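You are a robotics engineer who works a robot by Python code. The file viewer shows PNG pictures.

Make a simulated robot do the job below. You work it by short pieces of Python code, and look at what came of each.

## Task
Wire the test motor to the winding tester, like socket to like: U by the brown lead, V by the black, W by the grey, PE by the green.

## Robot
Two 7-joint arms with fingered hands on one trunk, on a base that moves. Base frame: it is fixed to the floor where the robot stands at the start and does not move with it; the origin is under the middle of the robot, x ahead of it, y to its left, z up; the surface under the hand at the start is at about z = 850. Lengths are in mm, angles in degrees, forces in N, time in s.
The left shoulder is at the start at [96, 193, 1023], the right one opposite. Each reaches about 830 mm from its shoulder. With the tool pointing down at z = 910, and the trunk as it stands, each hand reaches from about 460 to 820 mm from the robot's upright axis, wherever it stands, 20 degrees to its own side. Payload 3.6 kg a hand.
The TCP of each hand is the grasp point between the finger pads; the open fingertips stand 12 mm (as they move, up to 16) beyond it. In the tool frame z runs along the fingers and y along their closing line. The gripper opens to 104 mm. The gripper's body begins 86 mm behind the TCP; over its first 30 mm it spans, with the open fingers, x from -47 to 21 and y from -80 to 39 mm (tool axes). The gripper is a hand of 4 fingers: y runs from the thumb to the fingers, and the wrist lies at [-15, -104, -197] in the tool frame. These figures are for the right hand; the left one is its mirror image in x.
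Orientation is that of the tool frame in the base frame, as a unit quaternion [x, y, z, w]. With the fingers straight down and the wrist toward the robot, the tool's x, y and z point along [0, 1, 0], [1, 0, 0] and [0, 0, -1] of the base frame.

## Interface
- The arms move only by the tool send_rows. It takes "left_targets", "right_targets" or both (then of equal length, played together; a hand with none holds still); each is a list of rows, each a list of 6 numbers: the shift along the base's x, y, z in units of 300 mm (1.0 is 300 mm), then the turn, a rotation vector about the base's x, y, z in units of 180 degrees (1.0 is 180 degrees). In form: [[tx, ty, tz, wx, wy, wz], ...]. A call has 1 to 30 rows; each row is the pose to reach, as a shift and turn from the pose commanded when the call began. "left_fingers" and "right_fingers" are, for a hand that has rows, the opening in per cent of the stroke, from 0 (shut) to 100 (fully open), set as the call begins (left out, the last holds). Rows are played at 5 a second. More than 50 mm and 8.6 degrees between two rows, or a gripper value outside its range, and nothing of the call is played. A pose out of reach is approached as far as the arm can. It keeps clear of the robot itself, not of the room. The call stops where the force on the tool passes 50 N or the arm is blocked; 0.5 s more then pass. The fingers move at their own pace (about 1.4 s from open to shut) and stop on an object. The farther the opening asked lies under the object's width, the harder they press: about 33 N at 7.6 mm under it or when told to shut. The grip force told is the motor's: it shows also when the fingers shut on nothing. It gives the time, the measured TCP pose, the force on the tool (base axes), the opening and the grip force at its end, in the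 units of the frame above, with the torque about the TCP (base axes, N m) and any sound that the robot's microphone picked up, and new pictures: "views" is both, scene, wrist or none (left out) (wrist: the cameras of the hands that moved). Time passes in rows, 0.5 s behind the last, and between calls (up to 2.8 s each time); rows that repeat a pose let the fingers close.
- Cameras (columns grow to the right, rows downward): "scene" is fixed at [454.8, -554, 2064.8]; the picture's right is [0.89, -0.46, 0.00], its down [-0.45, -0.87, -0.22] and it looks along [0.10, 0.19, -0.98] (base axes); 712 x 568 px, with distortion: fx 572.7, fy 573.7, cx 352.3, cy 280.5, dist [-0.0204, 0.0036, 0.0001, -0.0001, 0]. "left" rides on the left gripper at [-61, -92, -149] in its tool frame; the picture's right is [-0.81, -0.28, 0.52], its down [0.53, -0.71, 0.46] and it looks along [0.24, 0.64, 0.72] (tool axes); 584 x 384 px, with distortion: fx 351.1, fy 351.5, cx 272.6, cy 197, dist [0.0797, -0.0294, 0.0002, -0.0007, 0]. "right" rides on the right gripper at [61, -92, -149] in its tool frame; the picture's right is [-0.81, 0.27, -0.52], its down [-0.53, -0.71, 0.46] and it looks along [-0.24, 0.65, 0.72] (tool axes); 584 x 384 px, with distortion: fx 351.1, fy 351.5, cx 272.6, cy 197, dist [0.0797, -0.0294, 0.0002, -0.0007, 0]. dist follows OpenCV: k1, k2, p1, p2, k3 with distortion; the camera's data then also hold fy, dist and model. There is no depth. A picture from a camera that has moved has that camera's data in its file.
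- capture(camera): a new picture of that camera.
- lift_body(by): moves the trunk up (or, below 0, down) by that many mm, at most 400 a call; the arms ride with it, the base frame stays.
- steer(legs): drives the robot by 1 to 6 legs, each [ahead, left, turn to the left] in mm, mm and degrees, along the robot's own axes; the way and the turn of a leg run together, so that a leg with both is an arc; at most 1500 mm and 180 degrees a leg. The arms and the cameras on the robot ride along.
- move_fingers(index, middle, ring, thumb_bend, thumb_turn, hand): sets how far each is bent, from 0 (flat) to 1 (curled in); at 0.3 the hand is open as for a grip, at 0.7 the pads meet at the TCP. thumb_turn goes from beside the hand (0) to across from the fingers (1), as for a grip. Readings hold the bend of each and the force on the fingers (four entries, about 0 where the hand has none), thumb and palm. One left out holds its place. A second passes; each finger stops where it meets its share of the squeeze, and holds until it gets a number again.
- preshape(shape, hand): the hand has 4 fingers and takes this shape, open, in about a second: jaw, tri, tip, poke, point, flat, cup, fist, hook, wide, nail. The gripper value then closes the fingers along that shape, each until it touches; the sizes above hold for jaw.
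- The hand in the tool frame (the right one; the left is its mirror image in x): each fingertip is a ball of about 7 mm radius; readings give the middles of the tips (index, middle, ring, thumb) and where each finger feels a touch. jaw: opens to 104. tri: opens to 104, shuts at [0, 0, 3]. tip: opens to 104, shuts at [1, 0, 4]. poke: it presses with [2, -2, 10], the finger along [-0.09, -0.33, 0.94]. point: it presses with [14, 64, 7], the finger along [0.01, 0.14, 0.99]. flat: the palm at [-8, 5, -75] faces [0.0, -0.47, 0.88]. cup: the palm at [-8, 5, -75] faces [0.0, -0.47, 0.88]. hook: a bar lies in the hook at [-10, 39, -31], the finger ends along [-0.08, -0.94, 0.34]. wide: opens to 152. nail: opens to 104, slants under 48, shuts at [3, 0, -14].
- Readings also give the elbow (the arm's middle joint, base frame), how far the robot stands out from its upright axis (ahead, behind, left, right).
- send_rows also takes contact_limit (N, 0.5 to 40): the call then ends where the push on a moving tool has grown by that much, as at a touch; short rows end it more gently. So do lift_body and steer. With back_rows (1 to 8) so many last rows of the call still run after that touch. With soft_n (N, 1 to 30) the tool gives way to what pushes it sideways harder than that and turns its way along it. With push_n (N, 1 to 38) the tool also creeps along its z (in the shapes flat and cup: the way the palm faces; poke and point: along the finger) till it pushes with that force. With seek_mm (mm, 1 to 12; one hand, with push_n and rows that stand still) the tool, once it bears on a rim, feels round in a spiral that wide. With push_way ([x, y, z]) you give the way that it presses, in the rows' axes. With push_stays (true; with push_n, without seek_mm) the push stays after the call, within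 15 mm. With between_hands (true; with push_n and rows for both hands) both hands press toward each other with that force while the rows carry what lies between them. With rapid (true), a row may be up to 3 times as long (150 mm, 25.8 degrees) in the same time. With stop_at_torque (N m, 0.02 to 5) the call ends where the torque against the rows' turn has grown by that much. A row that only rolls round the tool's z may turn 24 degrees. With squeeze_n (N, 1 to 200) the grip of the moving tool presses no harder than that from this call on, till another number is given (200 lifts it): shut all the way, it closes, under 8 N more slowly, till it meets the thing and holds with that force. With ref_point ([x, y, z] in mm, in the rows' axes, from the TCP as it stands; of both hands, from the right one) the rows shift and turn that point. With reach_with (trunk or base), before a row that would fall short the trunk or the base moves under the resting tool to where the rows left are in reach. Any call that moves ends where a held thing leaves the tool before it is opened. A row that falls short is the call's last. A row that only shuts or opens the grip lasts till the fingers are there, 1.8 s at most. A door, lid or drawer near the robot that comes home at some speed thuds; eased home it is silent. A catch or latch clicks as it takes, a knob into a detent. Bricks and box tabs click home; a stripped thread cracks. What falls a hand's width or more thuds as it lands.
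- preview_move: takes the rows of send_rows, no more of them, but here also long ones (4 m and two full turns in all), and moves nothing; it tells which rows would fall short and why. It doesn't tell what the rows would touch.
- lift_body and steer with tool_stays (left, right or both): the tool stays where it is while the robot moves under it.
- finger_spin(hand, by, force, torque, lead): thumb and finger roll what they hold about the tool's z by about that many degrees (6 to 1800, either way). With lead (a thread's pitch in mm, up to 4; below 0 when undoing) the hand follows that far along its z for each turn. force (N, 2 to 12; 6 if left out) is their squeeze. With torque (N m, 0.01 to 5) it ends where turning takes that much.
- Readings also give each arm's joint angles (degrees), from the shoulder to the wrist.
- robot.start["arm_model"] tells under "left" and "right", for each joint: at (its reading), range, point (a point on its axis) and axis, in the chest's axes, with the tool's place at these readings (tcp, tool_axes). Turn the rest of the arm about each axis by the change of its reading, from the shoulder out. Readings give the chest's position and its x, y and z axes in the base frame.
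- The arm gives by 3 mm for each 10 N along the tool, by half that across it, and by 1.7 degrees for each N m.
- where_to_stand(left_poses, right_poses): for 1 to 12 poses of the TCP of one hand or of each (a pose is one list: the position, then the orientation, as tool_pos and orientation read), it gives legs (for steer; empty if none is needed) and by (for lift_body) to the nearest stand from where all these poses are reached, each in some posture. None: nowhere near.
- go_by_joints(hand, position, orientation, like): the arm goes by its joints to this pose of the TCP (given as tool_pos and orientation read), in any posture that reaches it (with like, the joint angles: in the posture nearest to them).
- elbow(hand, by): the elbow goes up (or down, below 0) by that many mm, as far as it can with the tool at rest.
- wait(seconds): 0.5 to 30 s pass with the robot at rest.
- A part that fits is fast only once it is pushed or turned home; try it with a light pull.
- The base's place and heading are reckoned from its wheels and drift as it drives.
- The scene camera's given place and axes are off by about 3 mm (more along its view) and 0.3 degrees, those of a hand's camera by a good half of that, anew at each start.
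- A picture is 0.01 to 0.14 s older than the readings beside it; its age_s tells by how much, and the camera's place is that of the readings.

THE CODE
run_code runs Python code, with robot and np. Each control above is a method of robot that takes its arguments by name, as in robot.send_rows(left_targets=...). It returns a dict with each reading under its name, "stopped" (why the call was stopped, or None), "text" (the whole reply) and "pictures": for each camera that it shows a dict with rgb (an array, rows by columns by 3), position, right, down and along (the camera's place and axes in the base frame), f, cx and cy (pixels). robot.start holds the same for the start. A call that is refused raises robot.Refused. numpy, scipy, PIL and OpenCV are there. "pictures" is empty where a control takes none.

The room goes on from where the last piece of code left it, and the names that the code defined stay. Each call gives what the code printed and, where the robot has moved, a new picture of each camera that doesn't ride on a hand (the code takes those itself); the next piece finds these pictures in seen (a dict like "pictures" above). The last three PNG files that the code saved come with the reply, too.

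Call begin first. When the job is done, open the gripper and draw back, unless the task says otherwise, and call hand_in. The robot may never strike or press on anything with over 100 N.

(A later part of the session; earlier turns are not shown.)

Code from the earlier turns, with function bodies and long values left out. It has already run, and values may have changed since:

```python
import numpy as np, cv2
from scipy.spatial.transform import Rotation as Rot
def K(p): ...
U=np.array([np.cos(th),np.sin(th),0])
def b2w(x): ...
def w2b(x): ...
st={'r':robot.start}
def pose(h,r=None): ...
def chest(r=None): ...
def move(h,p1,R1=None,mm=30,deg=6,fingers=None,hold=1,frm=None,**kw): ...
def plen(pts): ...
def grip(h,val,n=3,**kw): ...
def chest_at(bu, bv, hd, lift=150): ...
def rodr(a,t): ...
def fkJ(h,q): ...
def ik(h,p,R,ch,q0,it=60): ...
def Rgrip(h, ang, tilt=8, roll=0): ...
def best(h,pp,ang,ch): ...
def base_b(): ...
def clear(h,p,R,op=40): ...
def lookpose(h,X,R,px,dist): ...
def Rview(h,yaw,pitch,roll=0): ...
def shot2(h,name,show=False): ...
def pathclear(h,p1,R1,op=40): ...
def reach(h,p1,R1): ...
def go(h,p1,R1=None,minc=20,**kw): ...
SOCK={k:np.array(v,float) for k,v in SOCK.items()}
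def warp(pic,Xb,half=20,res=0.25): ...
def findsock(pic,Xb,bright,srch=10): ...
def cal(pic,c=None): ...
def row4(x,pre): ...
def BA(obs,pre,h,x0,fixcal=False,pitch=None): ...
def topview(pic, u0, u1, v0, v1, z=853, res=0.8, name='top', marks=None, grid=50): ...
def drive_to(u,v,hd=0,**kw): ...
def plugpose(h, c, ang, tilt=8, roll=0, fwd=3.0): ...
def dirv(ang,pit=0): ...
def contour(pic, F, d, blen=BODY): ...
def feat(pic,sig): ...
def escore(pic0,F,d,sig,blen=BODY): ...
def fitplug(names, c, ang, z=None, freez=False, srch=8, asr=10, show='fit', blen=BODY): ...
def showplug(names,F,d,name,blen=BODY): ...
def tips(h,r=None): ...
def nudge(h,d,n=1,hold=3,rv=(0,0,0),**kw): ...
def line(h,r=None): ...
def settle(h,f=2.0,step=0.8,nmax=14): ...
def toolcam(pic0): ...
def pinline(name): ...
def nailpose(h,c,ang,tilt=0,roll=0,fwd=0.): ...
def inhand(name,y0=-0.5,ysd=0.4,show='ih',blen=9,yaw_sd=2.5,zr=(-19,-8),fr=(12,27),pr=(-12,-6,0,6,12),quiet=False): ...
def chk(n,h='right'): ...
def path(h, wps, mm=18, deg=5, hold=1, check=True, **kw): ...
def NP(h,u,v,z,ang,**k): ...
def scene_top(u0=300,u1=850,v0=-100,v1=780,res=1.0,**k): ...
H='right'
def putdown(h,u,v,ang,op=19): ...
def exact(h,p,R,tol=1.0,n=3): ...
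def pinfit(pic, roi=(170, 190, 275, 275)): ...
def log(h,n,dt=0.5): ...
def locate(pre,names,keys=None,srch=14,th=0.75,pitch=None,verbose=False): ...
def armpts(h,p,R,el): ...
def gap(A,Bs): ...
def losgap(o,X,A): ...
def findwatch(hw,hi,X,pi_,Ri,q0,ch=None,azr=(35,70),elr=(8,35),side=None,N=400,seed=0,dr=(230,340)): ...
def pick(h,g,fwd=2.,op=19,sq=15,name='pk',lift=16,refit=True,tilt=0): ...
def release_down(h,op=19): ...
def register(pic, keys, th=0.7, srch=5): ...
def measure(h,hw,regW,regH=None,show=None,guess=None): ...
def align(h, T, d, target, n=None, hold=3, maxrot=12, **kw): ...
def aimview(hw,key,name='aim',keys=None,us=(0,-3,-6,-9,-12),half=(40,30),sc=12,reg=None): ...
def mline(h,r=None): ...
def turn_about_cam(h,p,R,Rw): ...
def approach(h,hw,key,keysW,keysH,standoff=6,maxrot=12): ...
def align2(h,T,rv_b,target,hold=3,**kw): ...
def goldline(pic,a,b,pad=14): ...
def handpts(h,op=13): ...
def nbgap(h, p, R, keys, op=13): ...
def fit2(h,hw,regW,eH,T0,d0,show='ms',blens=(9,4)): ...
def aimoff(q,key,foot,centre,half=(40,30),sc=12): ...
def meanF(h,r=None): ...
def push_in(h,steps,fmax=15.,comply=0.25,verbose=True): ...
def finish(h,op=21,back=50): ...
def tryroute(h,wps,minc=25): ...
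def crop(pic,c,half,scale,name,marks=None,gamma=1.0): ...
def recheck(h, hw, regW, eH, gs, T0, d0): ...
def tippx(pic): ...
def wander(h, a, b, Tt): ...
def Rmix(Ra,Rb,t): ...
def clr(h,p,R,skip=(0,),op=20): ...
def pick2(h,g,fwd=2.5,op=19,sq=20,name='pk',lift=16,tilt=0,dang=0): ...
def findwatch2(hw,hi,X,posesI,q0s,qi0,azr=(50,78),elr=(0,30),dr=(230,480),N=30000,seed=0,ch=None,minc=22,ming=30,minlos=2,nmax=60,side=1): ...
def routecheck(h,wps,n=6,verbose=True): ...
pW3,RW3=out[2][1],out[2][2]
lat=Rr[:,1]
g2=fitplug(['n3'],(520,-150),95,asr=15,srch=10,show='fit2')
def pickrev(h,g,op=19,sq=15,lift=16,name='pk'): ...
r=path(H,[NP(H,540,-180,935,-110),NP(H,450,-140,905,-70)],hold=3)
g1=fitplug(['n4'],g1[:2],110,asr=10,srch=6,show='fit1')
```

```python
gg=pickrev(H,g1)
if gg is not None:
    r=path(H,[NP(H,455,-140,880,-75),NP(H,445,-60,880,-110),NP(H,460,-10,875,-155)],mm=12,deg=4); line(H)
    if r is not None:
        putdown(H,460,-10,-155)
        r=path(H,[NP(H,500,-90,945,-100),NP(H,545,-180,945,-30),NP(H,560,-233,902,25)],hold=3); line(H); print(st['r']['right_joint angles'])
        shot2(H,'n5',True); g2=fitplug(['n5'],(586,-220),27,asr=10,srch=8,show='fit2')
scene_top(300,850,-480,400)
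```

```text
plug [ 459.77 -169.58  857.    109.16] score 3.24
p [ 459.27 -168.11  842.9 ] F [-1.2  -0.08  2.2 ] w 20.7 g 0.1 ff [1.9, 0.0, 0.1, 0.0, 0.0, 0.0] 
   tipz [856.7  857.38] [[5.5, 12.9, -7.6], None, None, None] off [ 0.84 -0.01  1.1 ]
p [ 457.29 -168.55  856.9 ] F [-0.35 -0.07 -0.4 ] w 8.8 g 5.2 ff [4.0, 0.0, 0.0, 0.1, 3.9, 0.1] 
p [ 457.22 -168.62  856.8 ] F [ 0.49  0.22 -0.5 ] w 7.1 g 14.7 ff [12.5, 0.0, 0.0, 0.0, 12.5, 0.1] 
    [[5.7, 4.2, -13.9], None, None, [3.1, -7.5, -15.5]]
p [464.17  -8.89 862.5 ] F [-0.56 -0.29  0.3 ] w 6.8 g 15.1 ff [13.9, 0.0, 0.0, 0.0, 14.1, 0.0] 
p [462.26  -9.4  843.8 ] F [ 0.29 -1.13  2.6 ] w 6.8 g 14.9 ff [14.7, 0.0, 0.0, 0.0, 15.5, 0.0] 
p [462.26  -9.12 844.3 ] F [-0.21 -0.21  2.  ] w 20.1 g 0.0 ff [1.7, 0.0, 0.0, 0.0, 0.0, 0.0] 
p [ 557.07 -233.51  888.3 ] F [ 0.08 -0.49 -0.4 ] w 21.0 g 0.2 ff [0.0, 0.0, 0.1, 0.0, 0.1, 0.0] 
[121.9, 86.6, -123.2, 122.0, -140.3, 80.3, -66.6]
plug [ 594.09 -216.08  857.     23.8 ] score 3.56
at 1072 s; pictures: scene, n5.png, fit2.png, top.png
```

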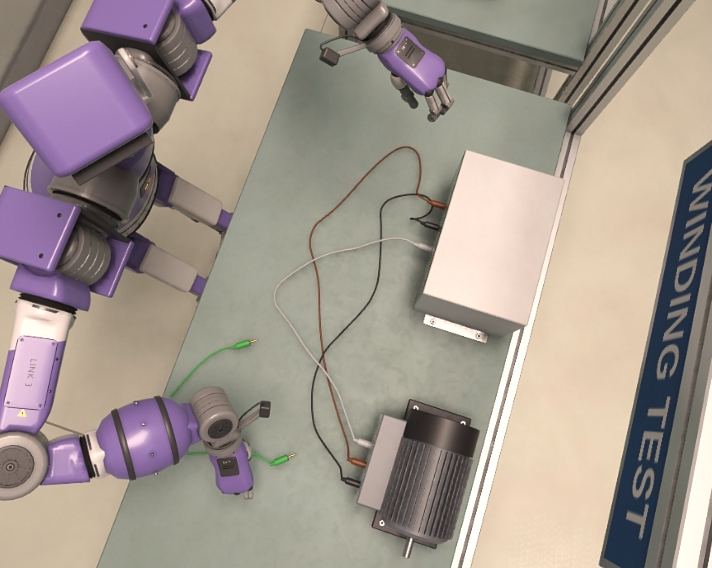

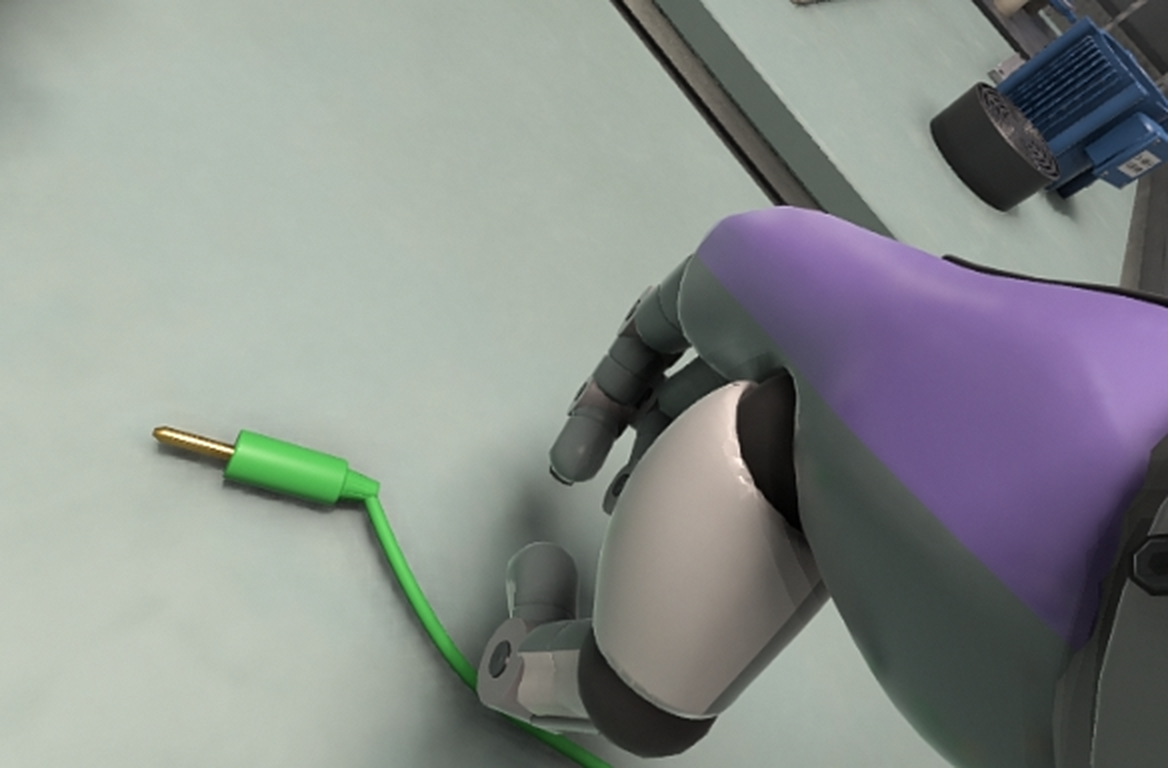

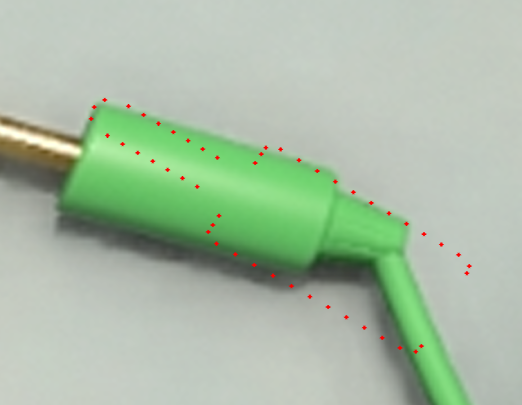

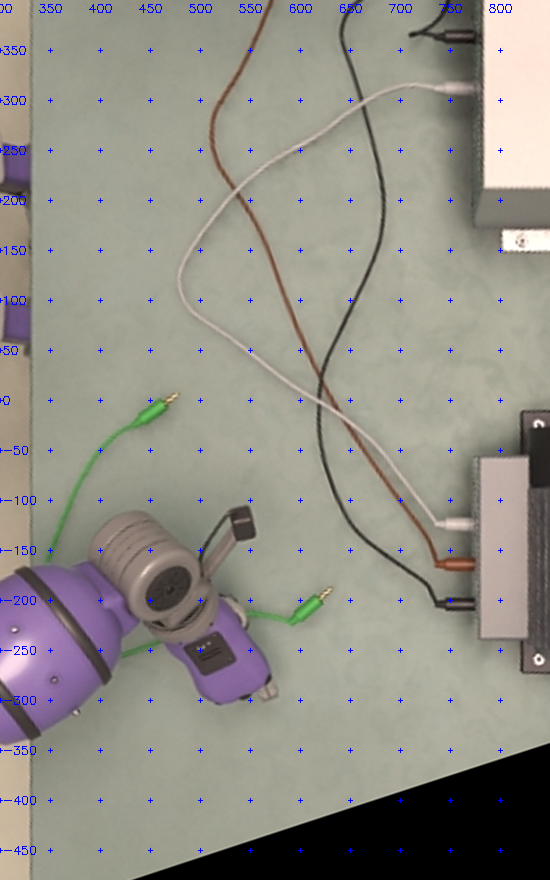

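```python
g2=fitplug(['n5'],(610,-208),40,asr=10,srch=8,show=None)
r=path(H,[NP(H,g2[0]-28*np.cos(np.radians(g2[3])),g2[1]-28*np.sin(np.radians(g2[3])),900,g2[3])],hold=3); print(st['r']['right_joint angles'])
shot2(H,'n6',True); g2=fitplug(['n6'],g2[:2],g2[3],asr=5,srch=4,show='fit2')
```

```text
plug [ 608.84 -207.26  857.     40.09] score 5.14
[121.1, 86.6, -122.0, 119.0, -142.5, 69.2, -80.4]
plug [ 610.77 -206.68  857.     40.03] score 5.07
at 1074 s; pictures: scene, n6.png, fit2.png
```

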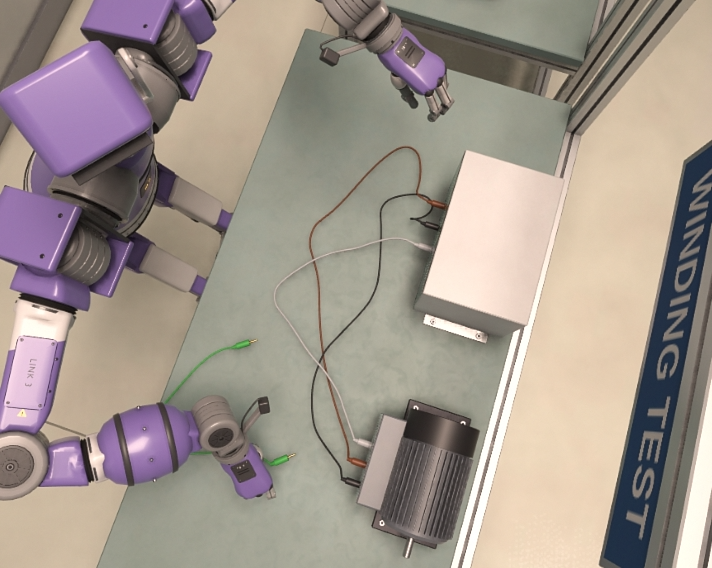

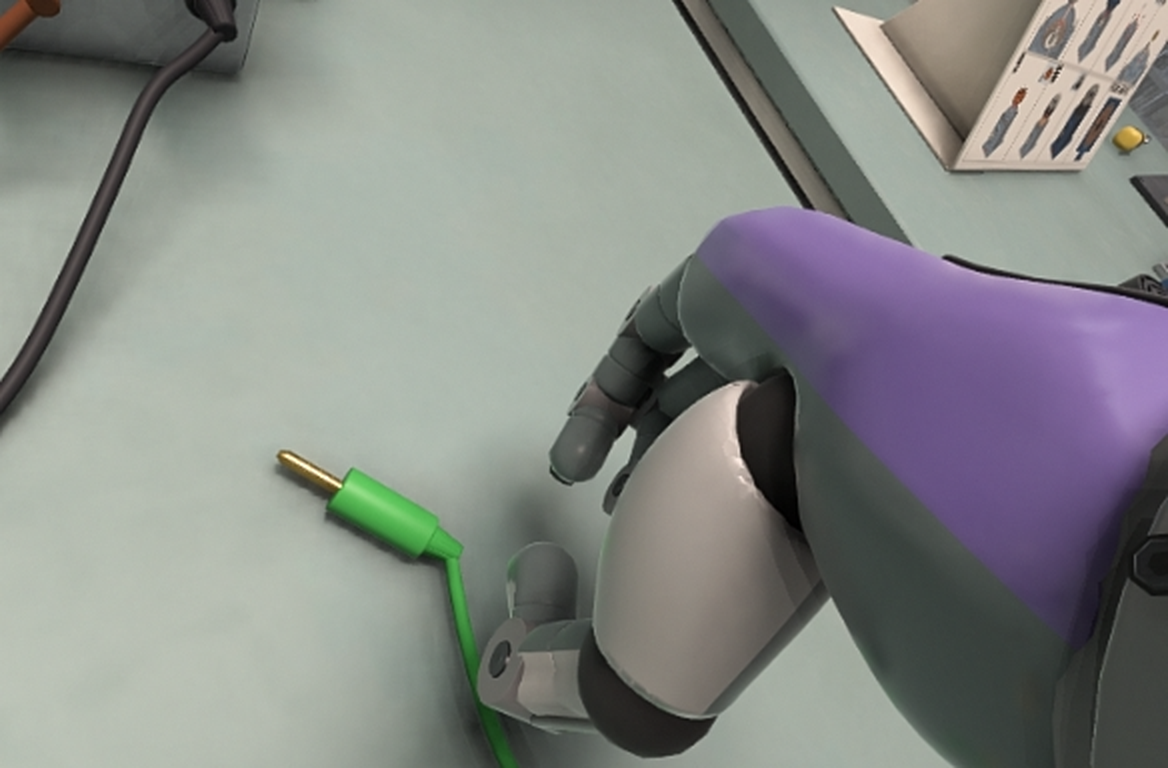

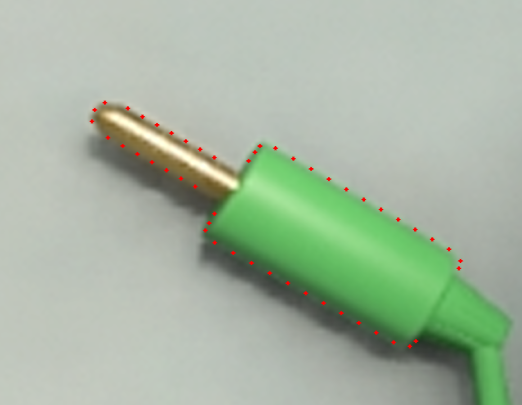

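```python
gg=pick2(H,g2,fwd=2.5)
if gg is not None:
    r=path(H,[NP(H,615,-195,905,38),NP(H,650,-130,925,15,roll=-8),NP(H,690,-85,915,0,tilt=3,roll=-20)],mm=14,hold=2); line(H); print(st['r']['right_joint angles'])
scene_top(250,850,-480,400)
```

```text
plug [ 610.19 -206.45  857.     39.74] score 4.82
p [ 607.07 -209.74  843.3 ] F [ 1.06 -0.06  1.4 ] w 20.5 g 0.1 ff [2.2, 0.1, 0.0, 0.1, 0.0, 0.1] 
   tipz [857.84 858.67] [[5.6, 12.6, -7.4], None, None, None] off [0.39 0.53 0.7 ]
p [ 607.42 -209.53  858.7 ] F [ 0.92  0.36 -0.6 ] w 9.2 g 5.2 ff [3.3, 0.0, 0.0, 0.0, 3.4, 0.0] 
p [ 607.49 -209.6   858.6 ] F [-0.29  0.42  0.1 ] w 6.6 g 19.8 ff [17.3, 0.0, 0.1, 0.1, 17.2, 0.1] 
    [[2.8, 4.9, -14.0], None, None, [1.5, -7.2, -15.3]]
p [687.4  -88.76 902.7 ] F [ 0.36 -0.49 -0.2 ] w 6.4 g 20.4 ff [17.3, 0.1, 0.0, 0.0, 17.0, 0.0] 
[113.8, 32.3, -118.4, 89.7, -120.5, 110.4, -27.8]
at 1093 s; pictures: scene, pk2.png, top.png
```

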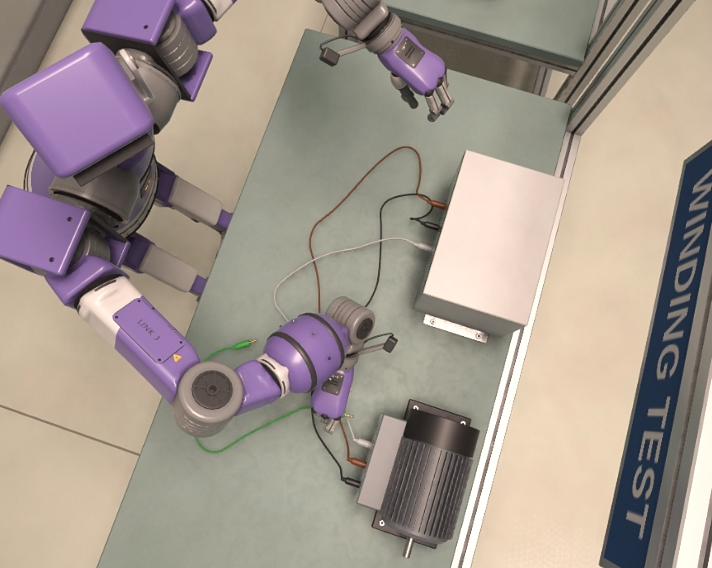

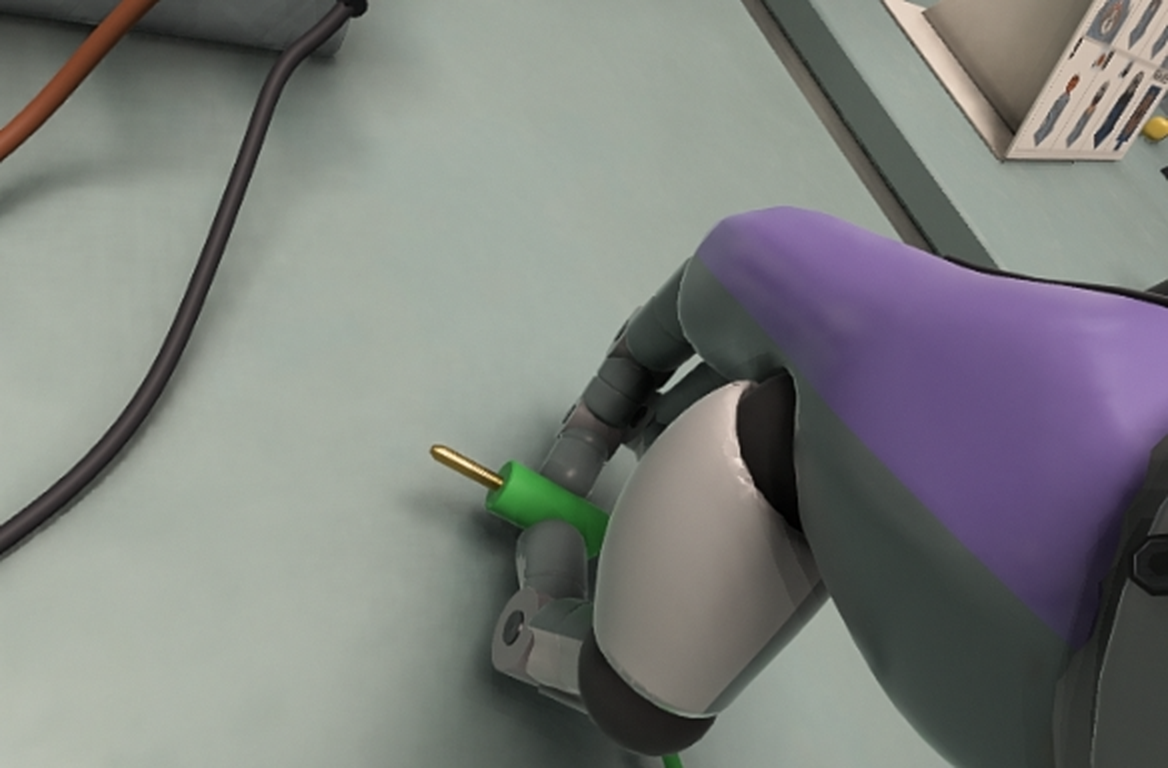

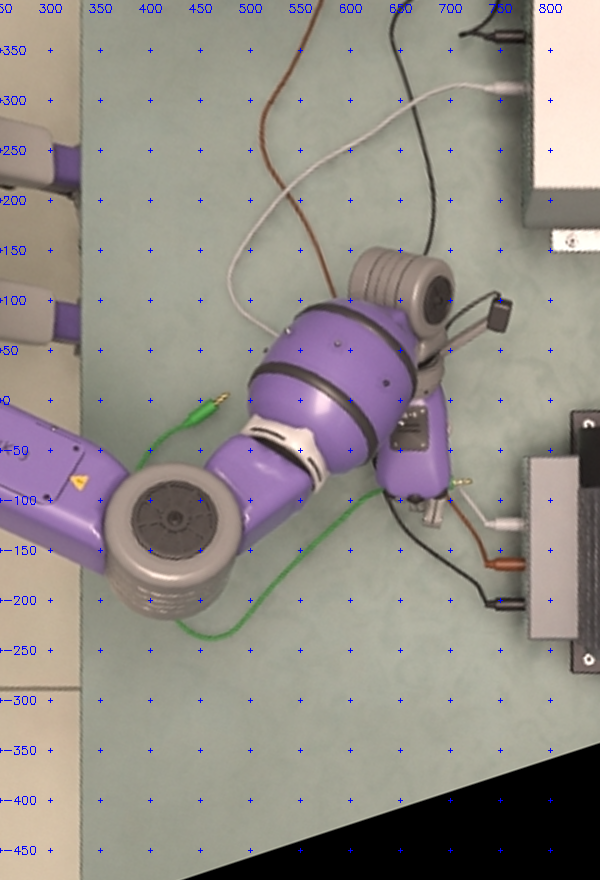

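```python
PI=[NP(H,u,-85.1,900.8,0,tilt=3,roll=-20) for u in (735,756,700)]
for p,R in PI:
    qq,e,mg,el=ik(H,p,R,chest(),st['r']['right_joint angles']); print(qq.round(),e.round(1),round(mg),clr(H,p,R),nbgap(H,p,R,['mW'],op=6))
out=findwatch2('left','right',b2w(SOCK['mPE']),PI,[[93.3, 18.5, -102.9, 100.0, -3.6, -13.0, -28.0]],st['r']['right_joint angles'],N=90000,dr=(300,400),azr=(62,72),elr=(1,14),seed=3,nmax=50,minc=30,ming=35)
print(np.degrees([np.linalg.norm(Rot.from_matrix(o[2]@RW3.T).as_rotvec()) for o in out[:8]]).round())
```

```text
[ 115.   24. -125.   74. -117.  101.  -33.] 0.0 14 (21.0, (5, 2)) [np.float64(9.2)]
[ 113.   22. -123.   67. -118.  100.  -38.] 0.0 15 (1.5, (4, 2)) [np.float64(6.9)]
[ 117.   28. -128.   85. -115.  103.  -26.] 0.0 12 (55.6, (5, 2)) [np.float64(21.5)]
[21406  5277  5277    50    50    50]
[644.  49. 928.] [  94.   24. -103.   97.   -7.    6.  -28.] (64, 3, 352, 77, array([393., 332.]), 41, 44.6, 44, 10)
[664.  39. 925.] [  92.   21. -100.   88.  -11.   15.  -28.] (69, 1, 330, 80, array([392., 324.]), 36, 38.1, 44, 13)
[607.  83. 941.] [ 86.  34. -97. 108. -17.   4. -34.] (63, 2, 395, 106, array([440., 313.]), 55, 46.9, 36, 9)
[656.  70. 924.] [  99.   26. -107.   97.    2.    7.  -21.] (65, 3, 370, 58, array([343., 325.]), 35, 53.4, 40, 11)
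[647.  96. 938.] [  92.   33. -100.  100.  -13.   11.  -31.] (69, 3, 392, 92, array([395., 299.]), 47, 48.8, 44, 13)
[660.  51. 914.] [  94.   23. -104.   96.   -4.   -1.  -29.] (64, 2, 352, 71, array([349., 320.]), 47, 30.6, 43, 10)
[611.  88. 950.] [  89.   35. -100.  111.  -18.   -0.  -38.] (64, 5, 400, 120, array([439., 288.]), 48, 49.7, 33, 10)
[671.  87. 930.] [  94.   29. -102.   95.  -10.   11.  -28.] (70, 3, 377, 83, array([361., 293.]), 43, 44.1, 45, 15)
[10. 14. 16. 13. 14.  5. 20. 10.]
at 1093 s; pictures: none, as the robot has not moved
```

```python
pW4,RW4=out[0][1],out[0][2]
rt4=[(b2w([700,310,1110]),Rmix(pose('left')[1],RW4,0.5)),(b2w([670,200,1000]),RW4),(b2w([648,125,935]),RW4),(pW4,RW4)]
routecheck('left',rt4)
```

```text
[ 700.  310. 1110.] gap,clear,margin,-err [152. 107.  12.  -0.] [ 96.  66. -74. 129.  38. -23.  -4.]
[ 670.  200. 1000.] gap,clear,margin,-err [80. 77. 17. -0.] [ 110.   48. -110.  106.   -2.   22.  -27.]
[648. 125. 935.] gap,clear,margin,-err [70. 51. 38. -0.] [ 92.  37. -99. 103. -23.  13. -16.]
[644.  49. 928.] gap,clear,margin,-err [50. 45. 42. -0.] [  92.   25. -100.   97.  -31.    7.   -6.]
at 1093 s; pictures: none, as the robot has not moved
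```

```python
ok=tryroute('left',rt4); print(ok, st['r']['left_joint angles'], w2b(st['r']['left_ft_force']))
r=path(H,[NP(H,718,-85.1,903,0,tilt=3,roll=-20)],hold=3,mm=8,contact_limit=3); line(H); print(st['r']['right_joint angles'],st['r'].get('right_touch'))
pw=shot2('left','wW',True)
q=aimview('left','mPE',keys=['mPE'],us=(0,-4,-8,-12,-16,-20,-24))
p,R=pose(H); T0=p+R@np.array([37,-2,-12.])
T2,d2=fit2(H,'left',q,np.zeros(6),T0,U,blens=(9,2)); print(R.T@(T2-p))
```

```text
True [95.1, 24.2, -103.9, 97.2, -1.9, 5.3, -32.7] [-0.21  0.21  0.7 ]
p [716.19 -89.99 888.  ] F [ 0.08 -1.2  -1.1 ] w 6.4 g 20.0 ff [17.7, 0.0, 0.1, 0.0, 17.3, 0.1] 
[111.9, 28.6, -118.5, 80.2, -121.5, 106.6, -32.3] [[3.5, 4.5, -12.4], None, None, [3.0, -8.3, -13.9]]
  reg left [('mPE', 0.88)] [-1.37  0.2   0.23 -0.01 -0.1   0.04] 1.6
   7.518 [749.38 -84.12 903.52   2.9    2.65]
   7.466 [750.01 -82.58 904.88 -20.59 -13.31]
   6.981 [752.75 -84.95 902.89  -2.53  -1.37]
   6.98 [752.75 -84.95 902.89  -2.52  -1.37]
[ 34.02  -0.99 -14.98]
at 1103 s; pictures: scene, wW.png, aim.png, ms.png
```

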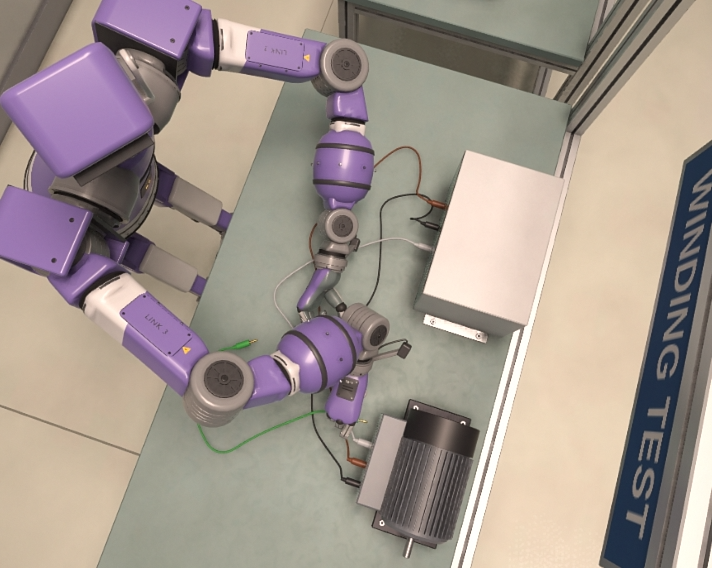

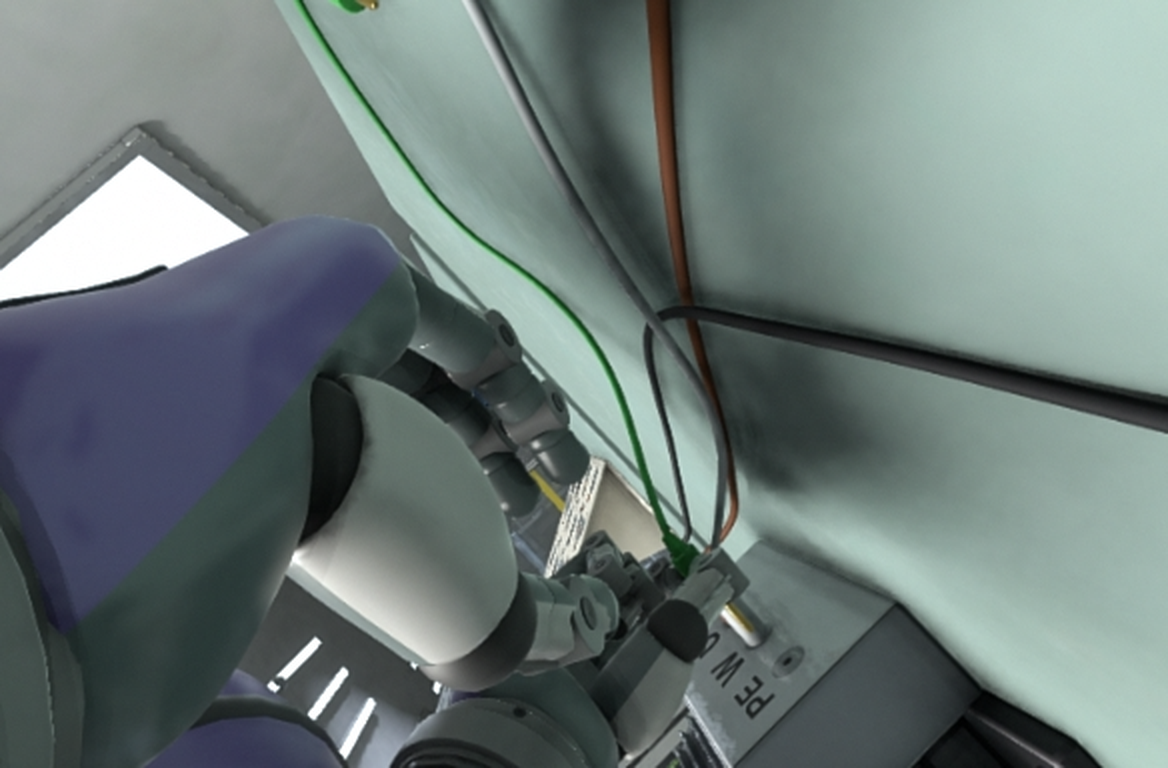

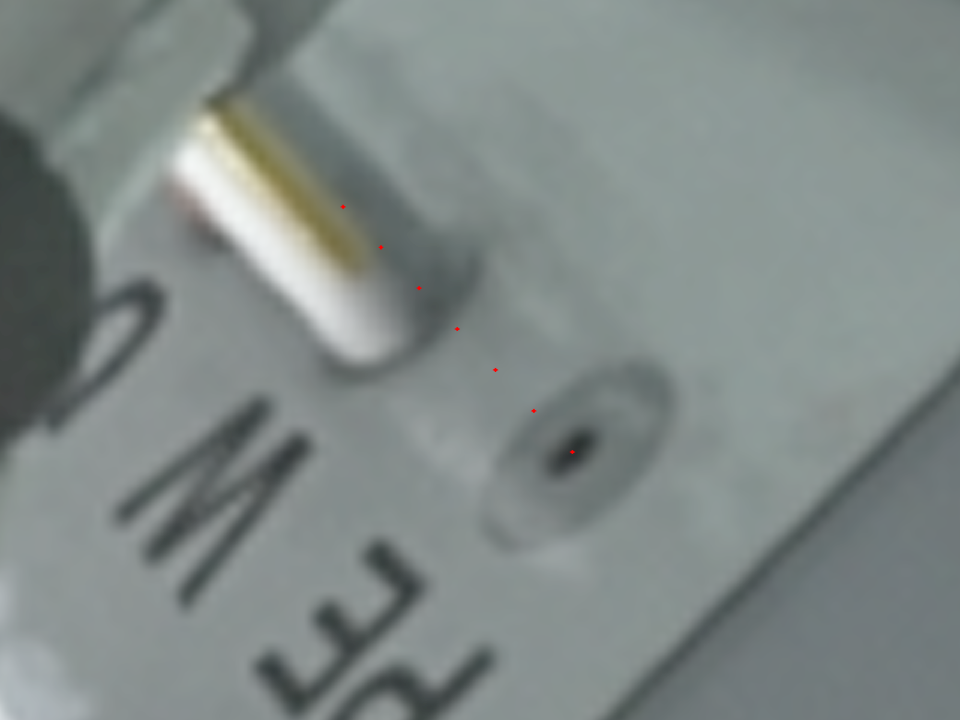

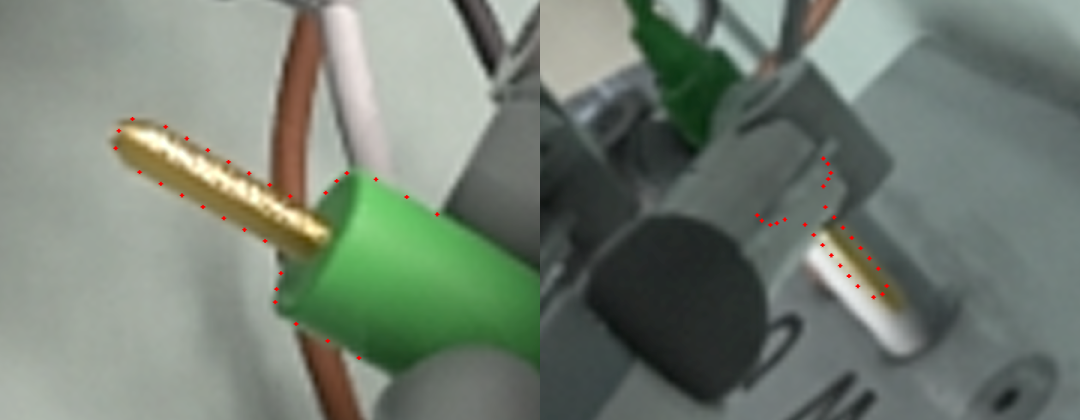

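```python
r=nudge(H,[14.5,0.6,-2.1],n=4,contact_limit=3); line(H); print(st['r'].get('right_touch'), st['r']['right_joint angles'])
q=aimview('left','mPE',keys=['mPE'],us=(0,-2,-4,-6,-8),half=(30,22),sc=16)
ph=shot2(H,'h1'); crop(ph,np.array([225.,230]),(60,45),6,'own');
```

```text
p [730.97 -89.51 887.6 ] F [-0.43  0.56  0.1 ] w 6.7 g 19.6 ff [18.0, 0.0, 0.0, 0.0, 17.2, 0.0] 
[[2.5, 5.4, -13.0], None, None, [4.0, -7.7, -13.7]] [111.3, 26.5, -118.4, 75.2, -121.7, 105.0, -34.8]
  reg left [('mPE', 0.92)] [-1.62  0.15  0.28 -0.   -0.11  0.04] 2.0
at 1105 s; pictures: scene, aim.png, own.png
```

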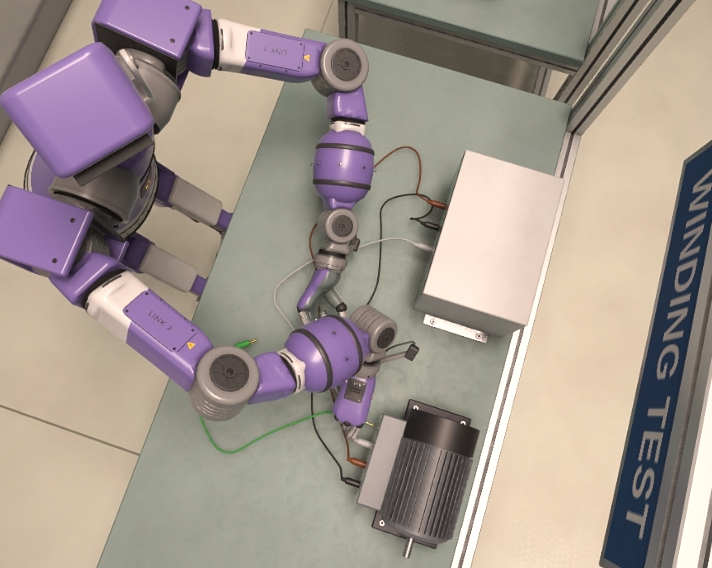

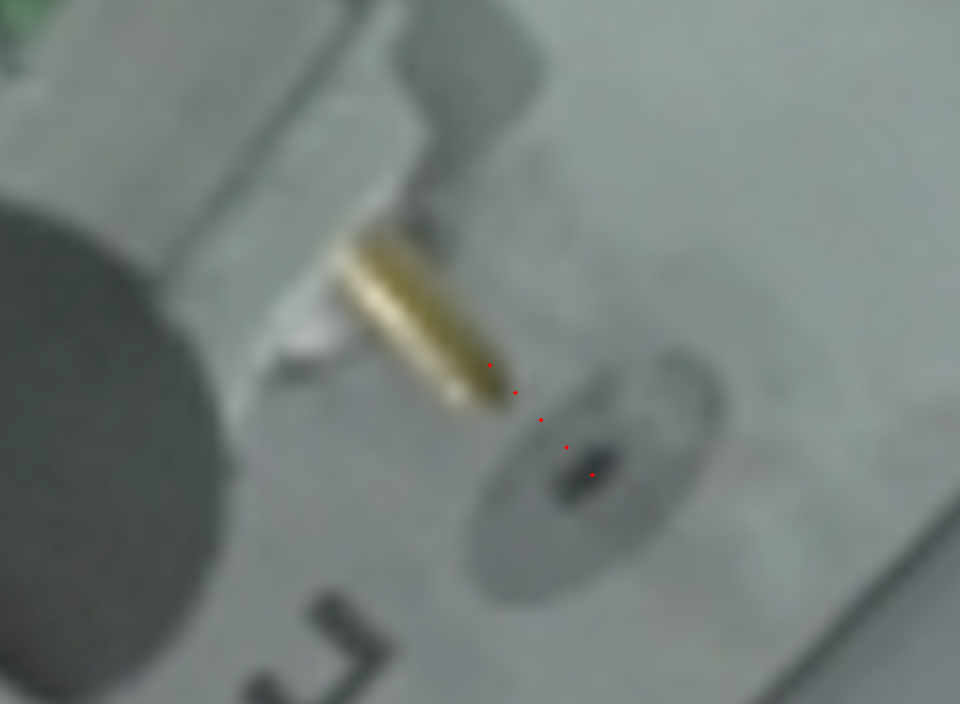

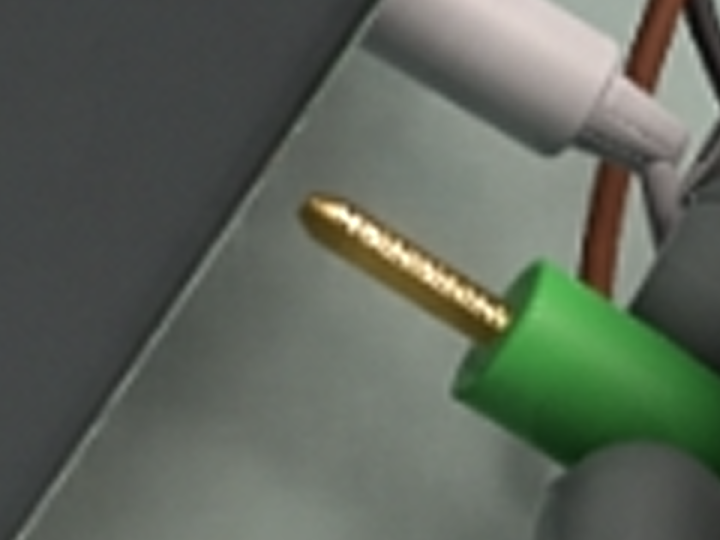

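```python
r=nudge(H,[2,0,-1.1],n=1,contact_limit=3)
s=push_in(H,[[1.5,0,0]]*6,fmax=2.3)
q=aimview('left','mPE',us=(0,-2,-4,-6,-8),half=(30,22),sc=16,reg=q)
```

```text
[1.5 0.  0. ] p [733.79 -88.92 887.2 ] F [-0.61 -0.08 -0.55] T [ 0.03 -0.01  0.  ] w 6.6 g 20.1 
[3. 0. 0.] p [735.42 -89.54 885.8 ] F [-0.18 -0.24 -0.4 ] T [0.04 0.02 0.05] w 6.6 g 20.4 
[4.5 0.  0. ] p [737.55 -89.8  886.8 ] F [ 0.12  0.35 -0.39] T [ 0.03 -0.01  0.  ] w 6.6 g 19.2 
[6. 0. 0.] p [739.88 -89.85 885.9 ] F [-1.41 -0.65 -0.17] T [ 0.04 -0.02 -0.02] w 6.6 g 19.9 
[7.5 0.  0. ] p [739.87 -88.44 887.1 ] F [-0.   -1.86  0.24] T [ 0.05 -0.03 -0.06] w 6.6 g 19.2 
[ 9.   -0.46  0.  ] p [742.21 -88.92 887.2 ] F [-1.36 -1.6   0.19] T [ 0.03 -0.04 -0.04] w 6.6 g 19.8
at 1111 s; pictures: scene, aim.png
```

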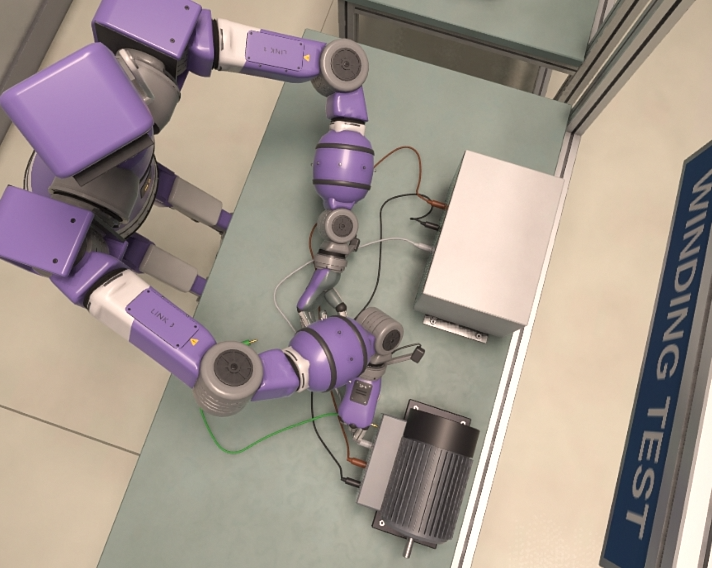

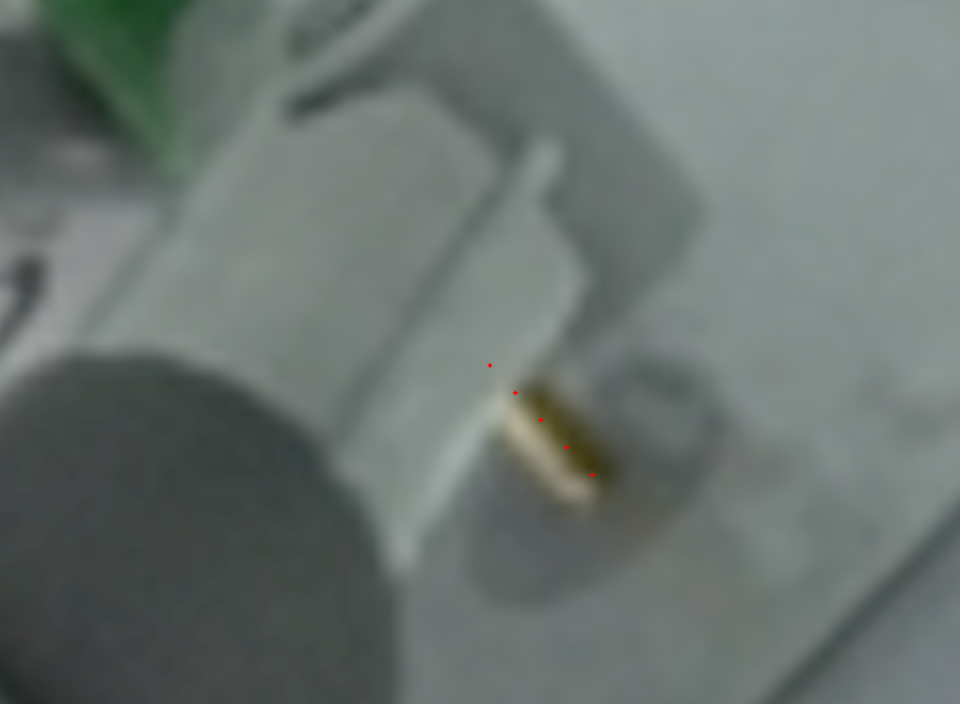

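```python
s=push_in(H,[[2,-0.5,0]]+[[2,0,0]]*5+[[1.3,0,0]]*11,fmax=16); print(s); line(H); print(st['r'].get('right_touch'))
pw=shot2('left','w1',True); ph=shot2(H,'h1',True)
```

```text
[ 2.  -0.5  0. ] p [742.65 -90.89 886.5 ] F [-3.25 -1.01  0.44] T [ 0.03 -0.08 -0.02] w 6.6 g 19.5 
[ 4.   -0.75  0.  ] p [744.98 -91.08 887.8 ] F [-4.03 -0.76  0.07] T [ 0.04 -0.07 -0.01] w 6.6 g 19.8 
[ 6.   -0.75  0.  ] p [748.1 -91.9 887.5] F [-2.67 -1.46 -0.44] T [ 0.02 -0.02 -0.02] w 6.6 g 19.8 
[ 8.   -1.12  0.  ] p [748.23 -90.77 887.  ] F [-3.29 -0.83  0.32] T [ 0.01 -0.06  0.03] w 6.2 g 20.5 
[10.   -1.12  0.  ] p [748.66 -90.77 886.7 ] F [-6.35 -0.07  1.4 ] T [ 0.02 -0.12  0.  ] w 6.2 g 20.4 
[12.   -1.12  0.35] p [751.07 -91.31 887.  ] F [-7.99 -1.26  1.31] T [ 0.01 -0.09  0.04] w 6.2 g 19.8 
[13.3  -1.43  0.68] p [752.27 -91.23 888.5 ] F [-10.83   0.25   1.09] T [ 0.   -0.13  0.02] w 6.3 g 19.8 
[14.6  -1.43  0.95] p [752.76 -91.16 888.6 ] F [-11.64  -0.31   0.49] T [-0.02 -0.16  0.06] w 6.3 g 19.9 
[15.9  -1.43  0.95] p [753.4  -91.36 888.5 ] F [-12.41   1.13   0.69] T [ 0.02 -0.16  0.03] w 6.2 g 19.4 
[17.2  -1.15  0.95] p [756.86 -90.98 887.  ] F [-9.28  0.36  0.78] T [ 0.   -0.13  0.08] w 6.3 g 20.3 snap
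True
p [756.86 -90.98 887.  ] F [-7.93  0.92  0.6 ] w 6.3 g 20.3 ff [18.3, 0.0, 0.1, 0.0, 17.2, 0.0] 
[[2.7, 6.0, -12.9], None, None, [2.0, -7.6, -14.2]]
at 1119 s; pictures: scene, w1.png, h1.png
```

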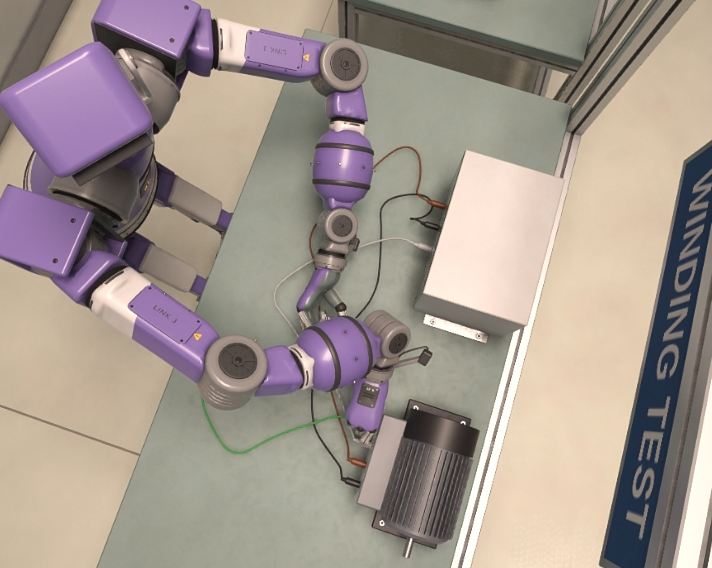

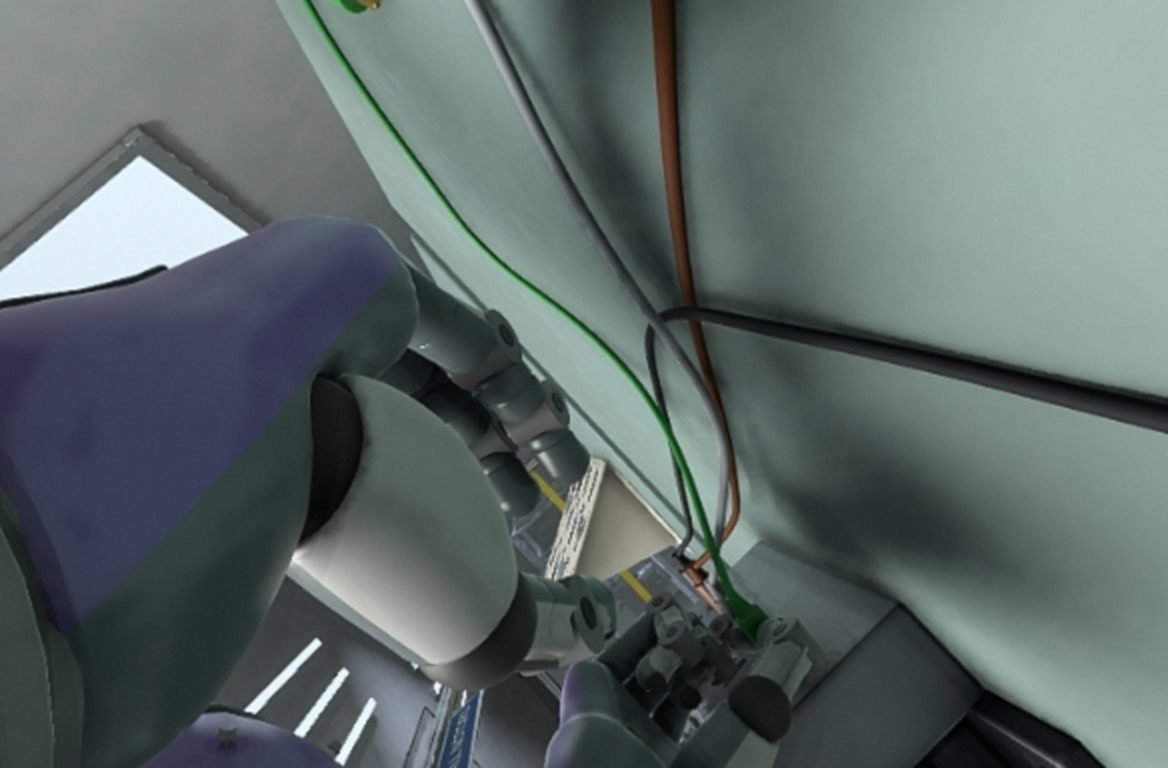

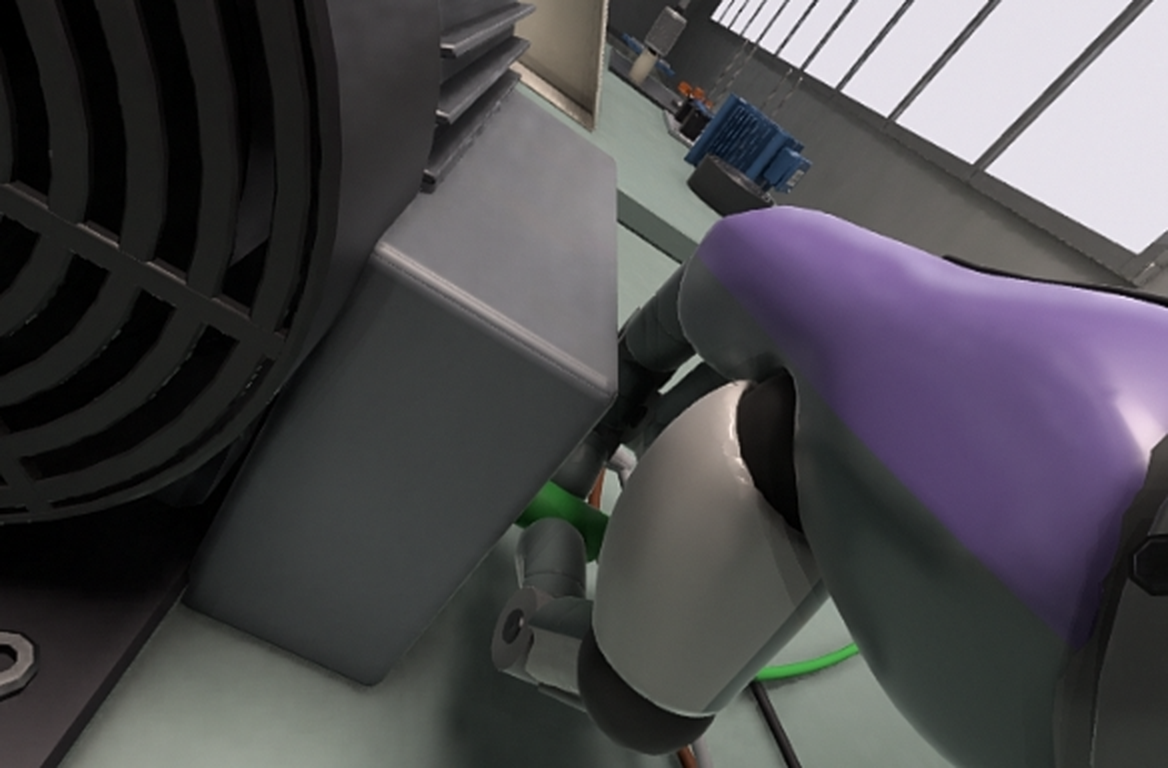

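```python
finish(H); print(st['r']['right_joint angles'], w2b(pose(H)[0]))
pw=shot2('left','w1',True); ph=shot2(H,'h1',True)
```

```text
seated 757.1 [-12.8    0.86   0.56]
pull 755.3 [4.49 1.23 0.93] None
again 757.7 [-7.91  1.69  1.3 ]
p [757.51 -92.88 888.9 ] F [-0.63 -0.64 -0.4 ] w 22.3 g 0.1 ff [0.0, 0.1, 0.0, 0.0, 0.0, 0.0] 
p [745.42 -84.5  911.6 ] F [ 0.49  0.08 -0.6 ] w 22.3 g 0.0 ff [0.0, 0.0, 0.1, 0.1, 0.0, 0.0] 
[119.4, 31.2, -120.7, 90.3, -116.3, 110.5, -29.0] [695.07 -83.95 936.  ]
at 1131 s; pictures: scene, w1.png, h1.png
```

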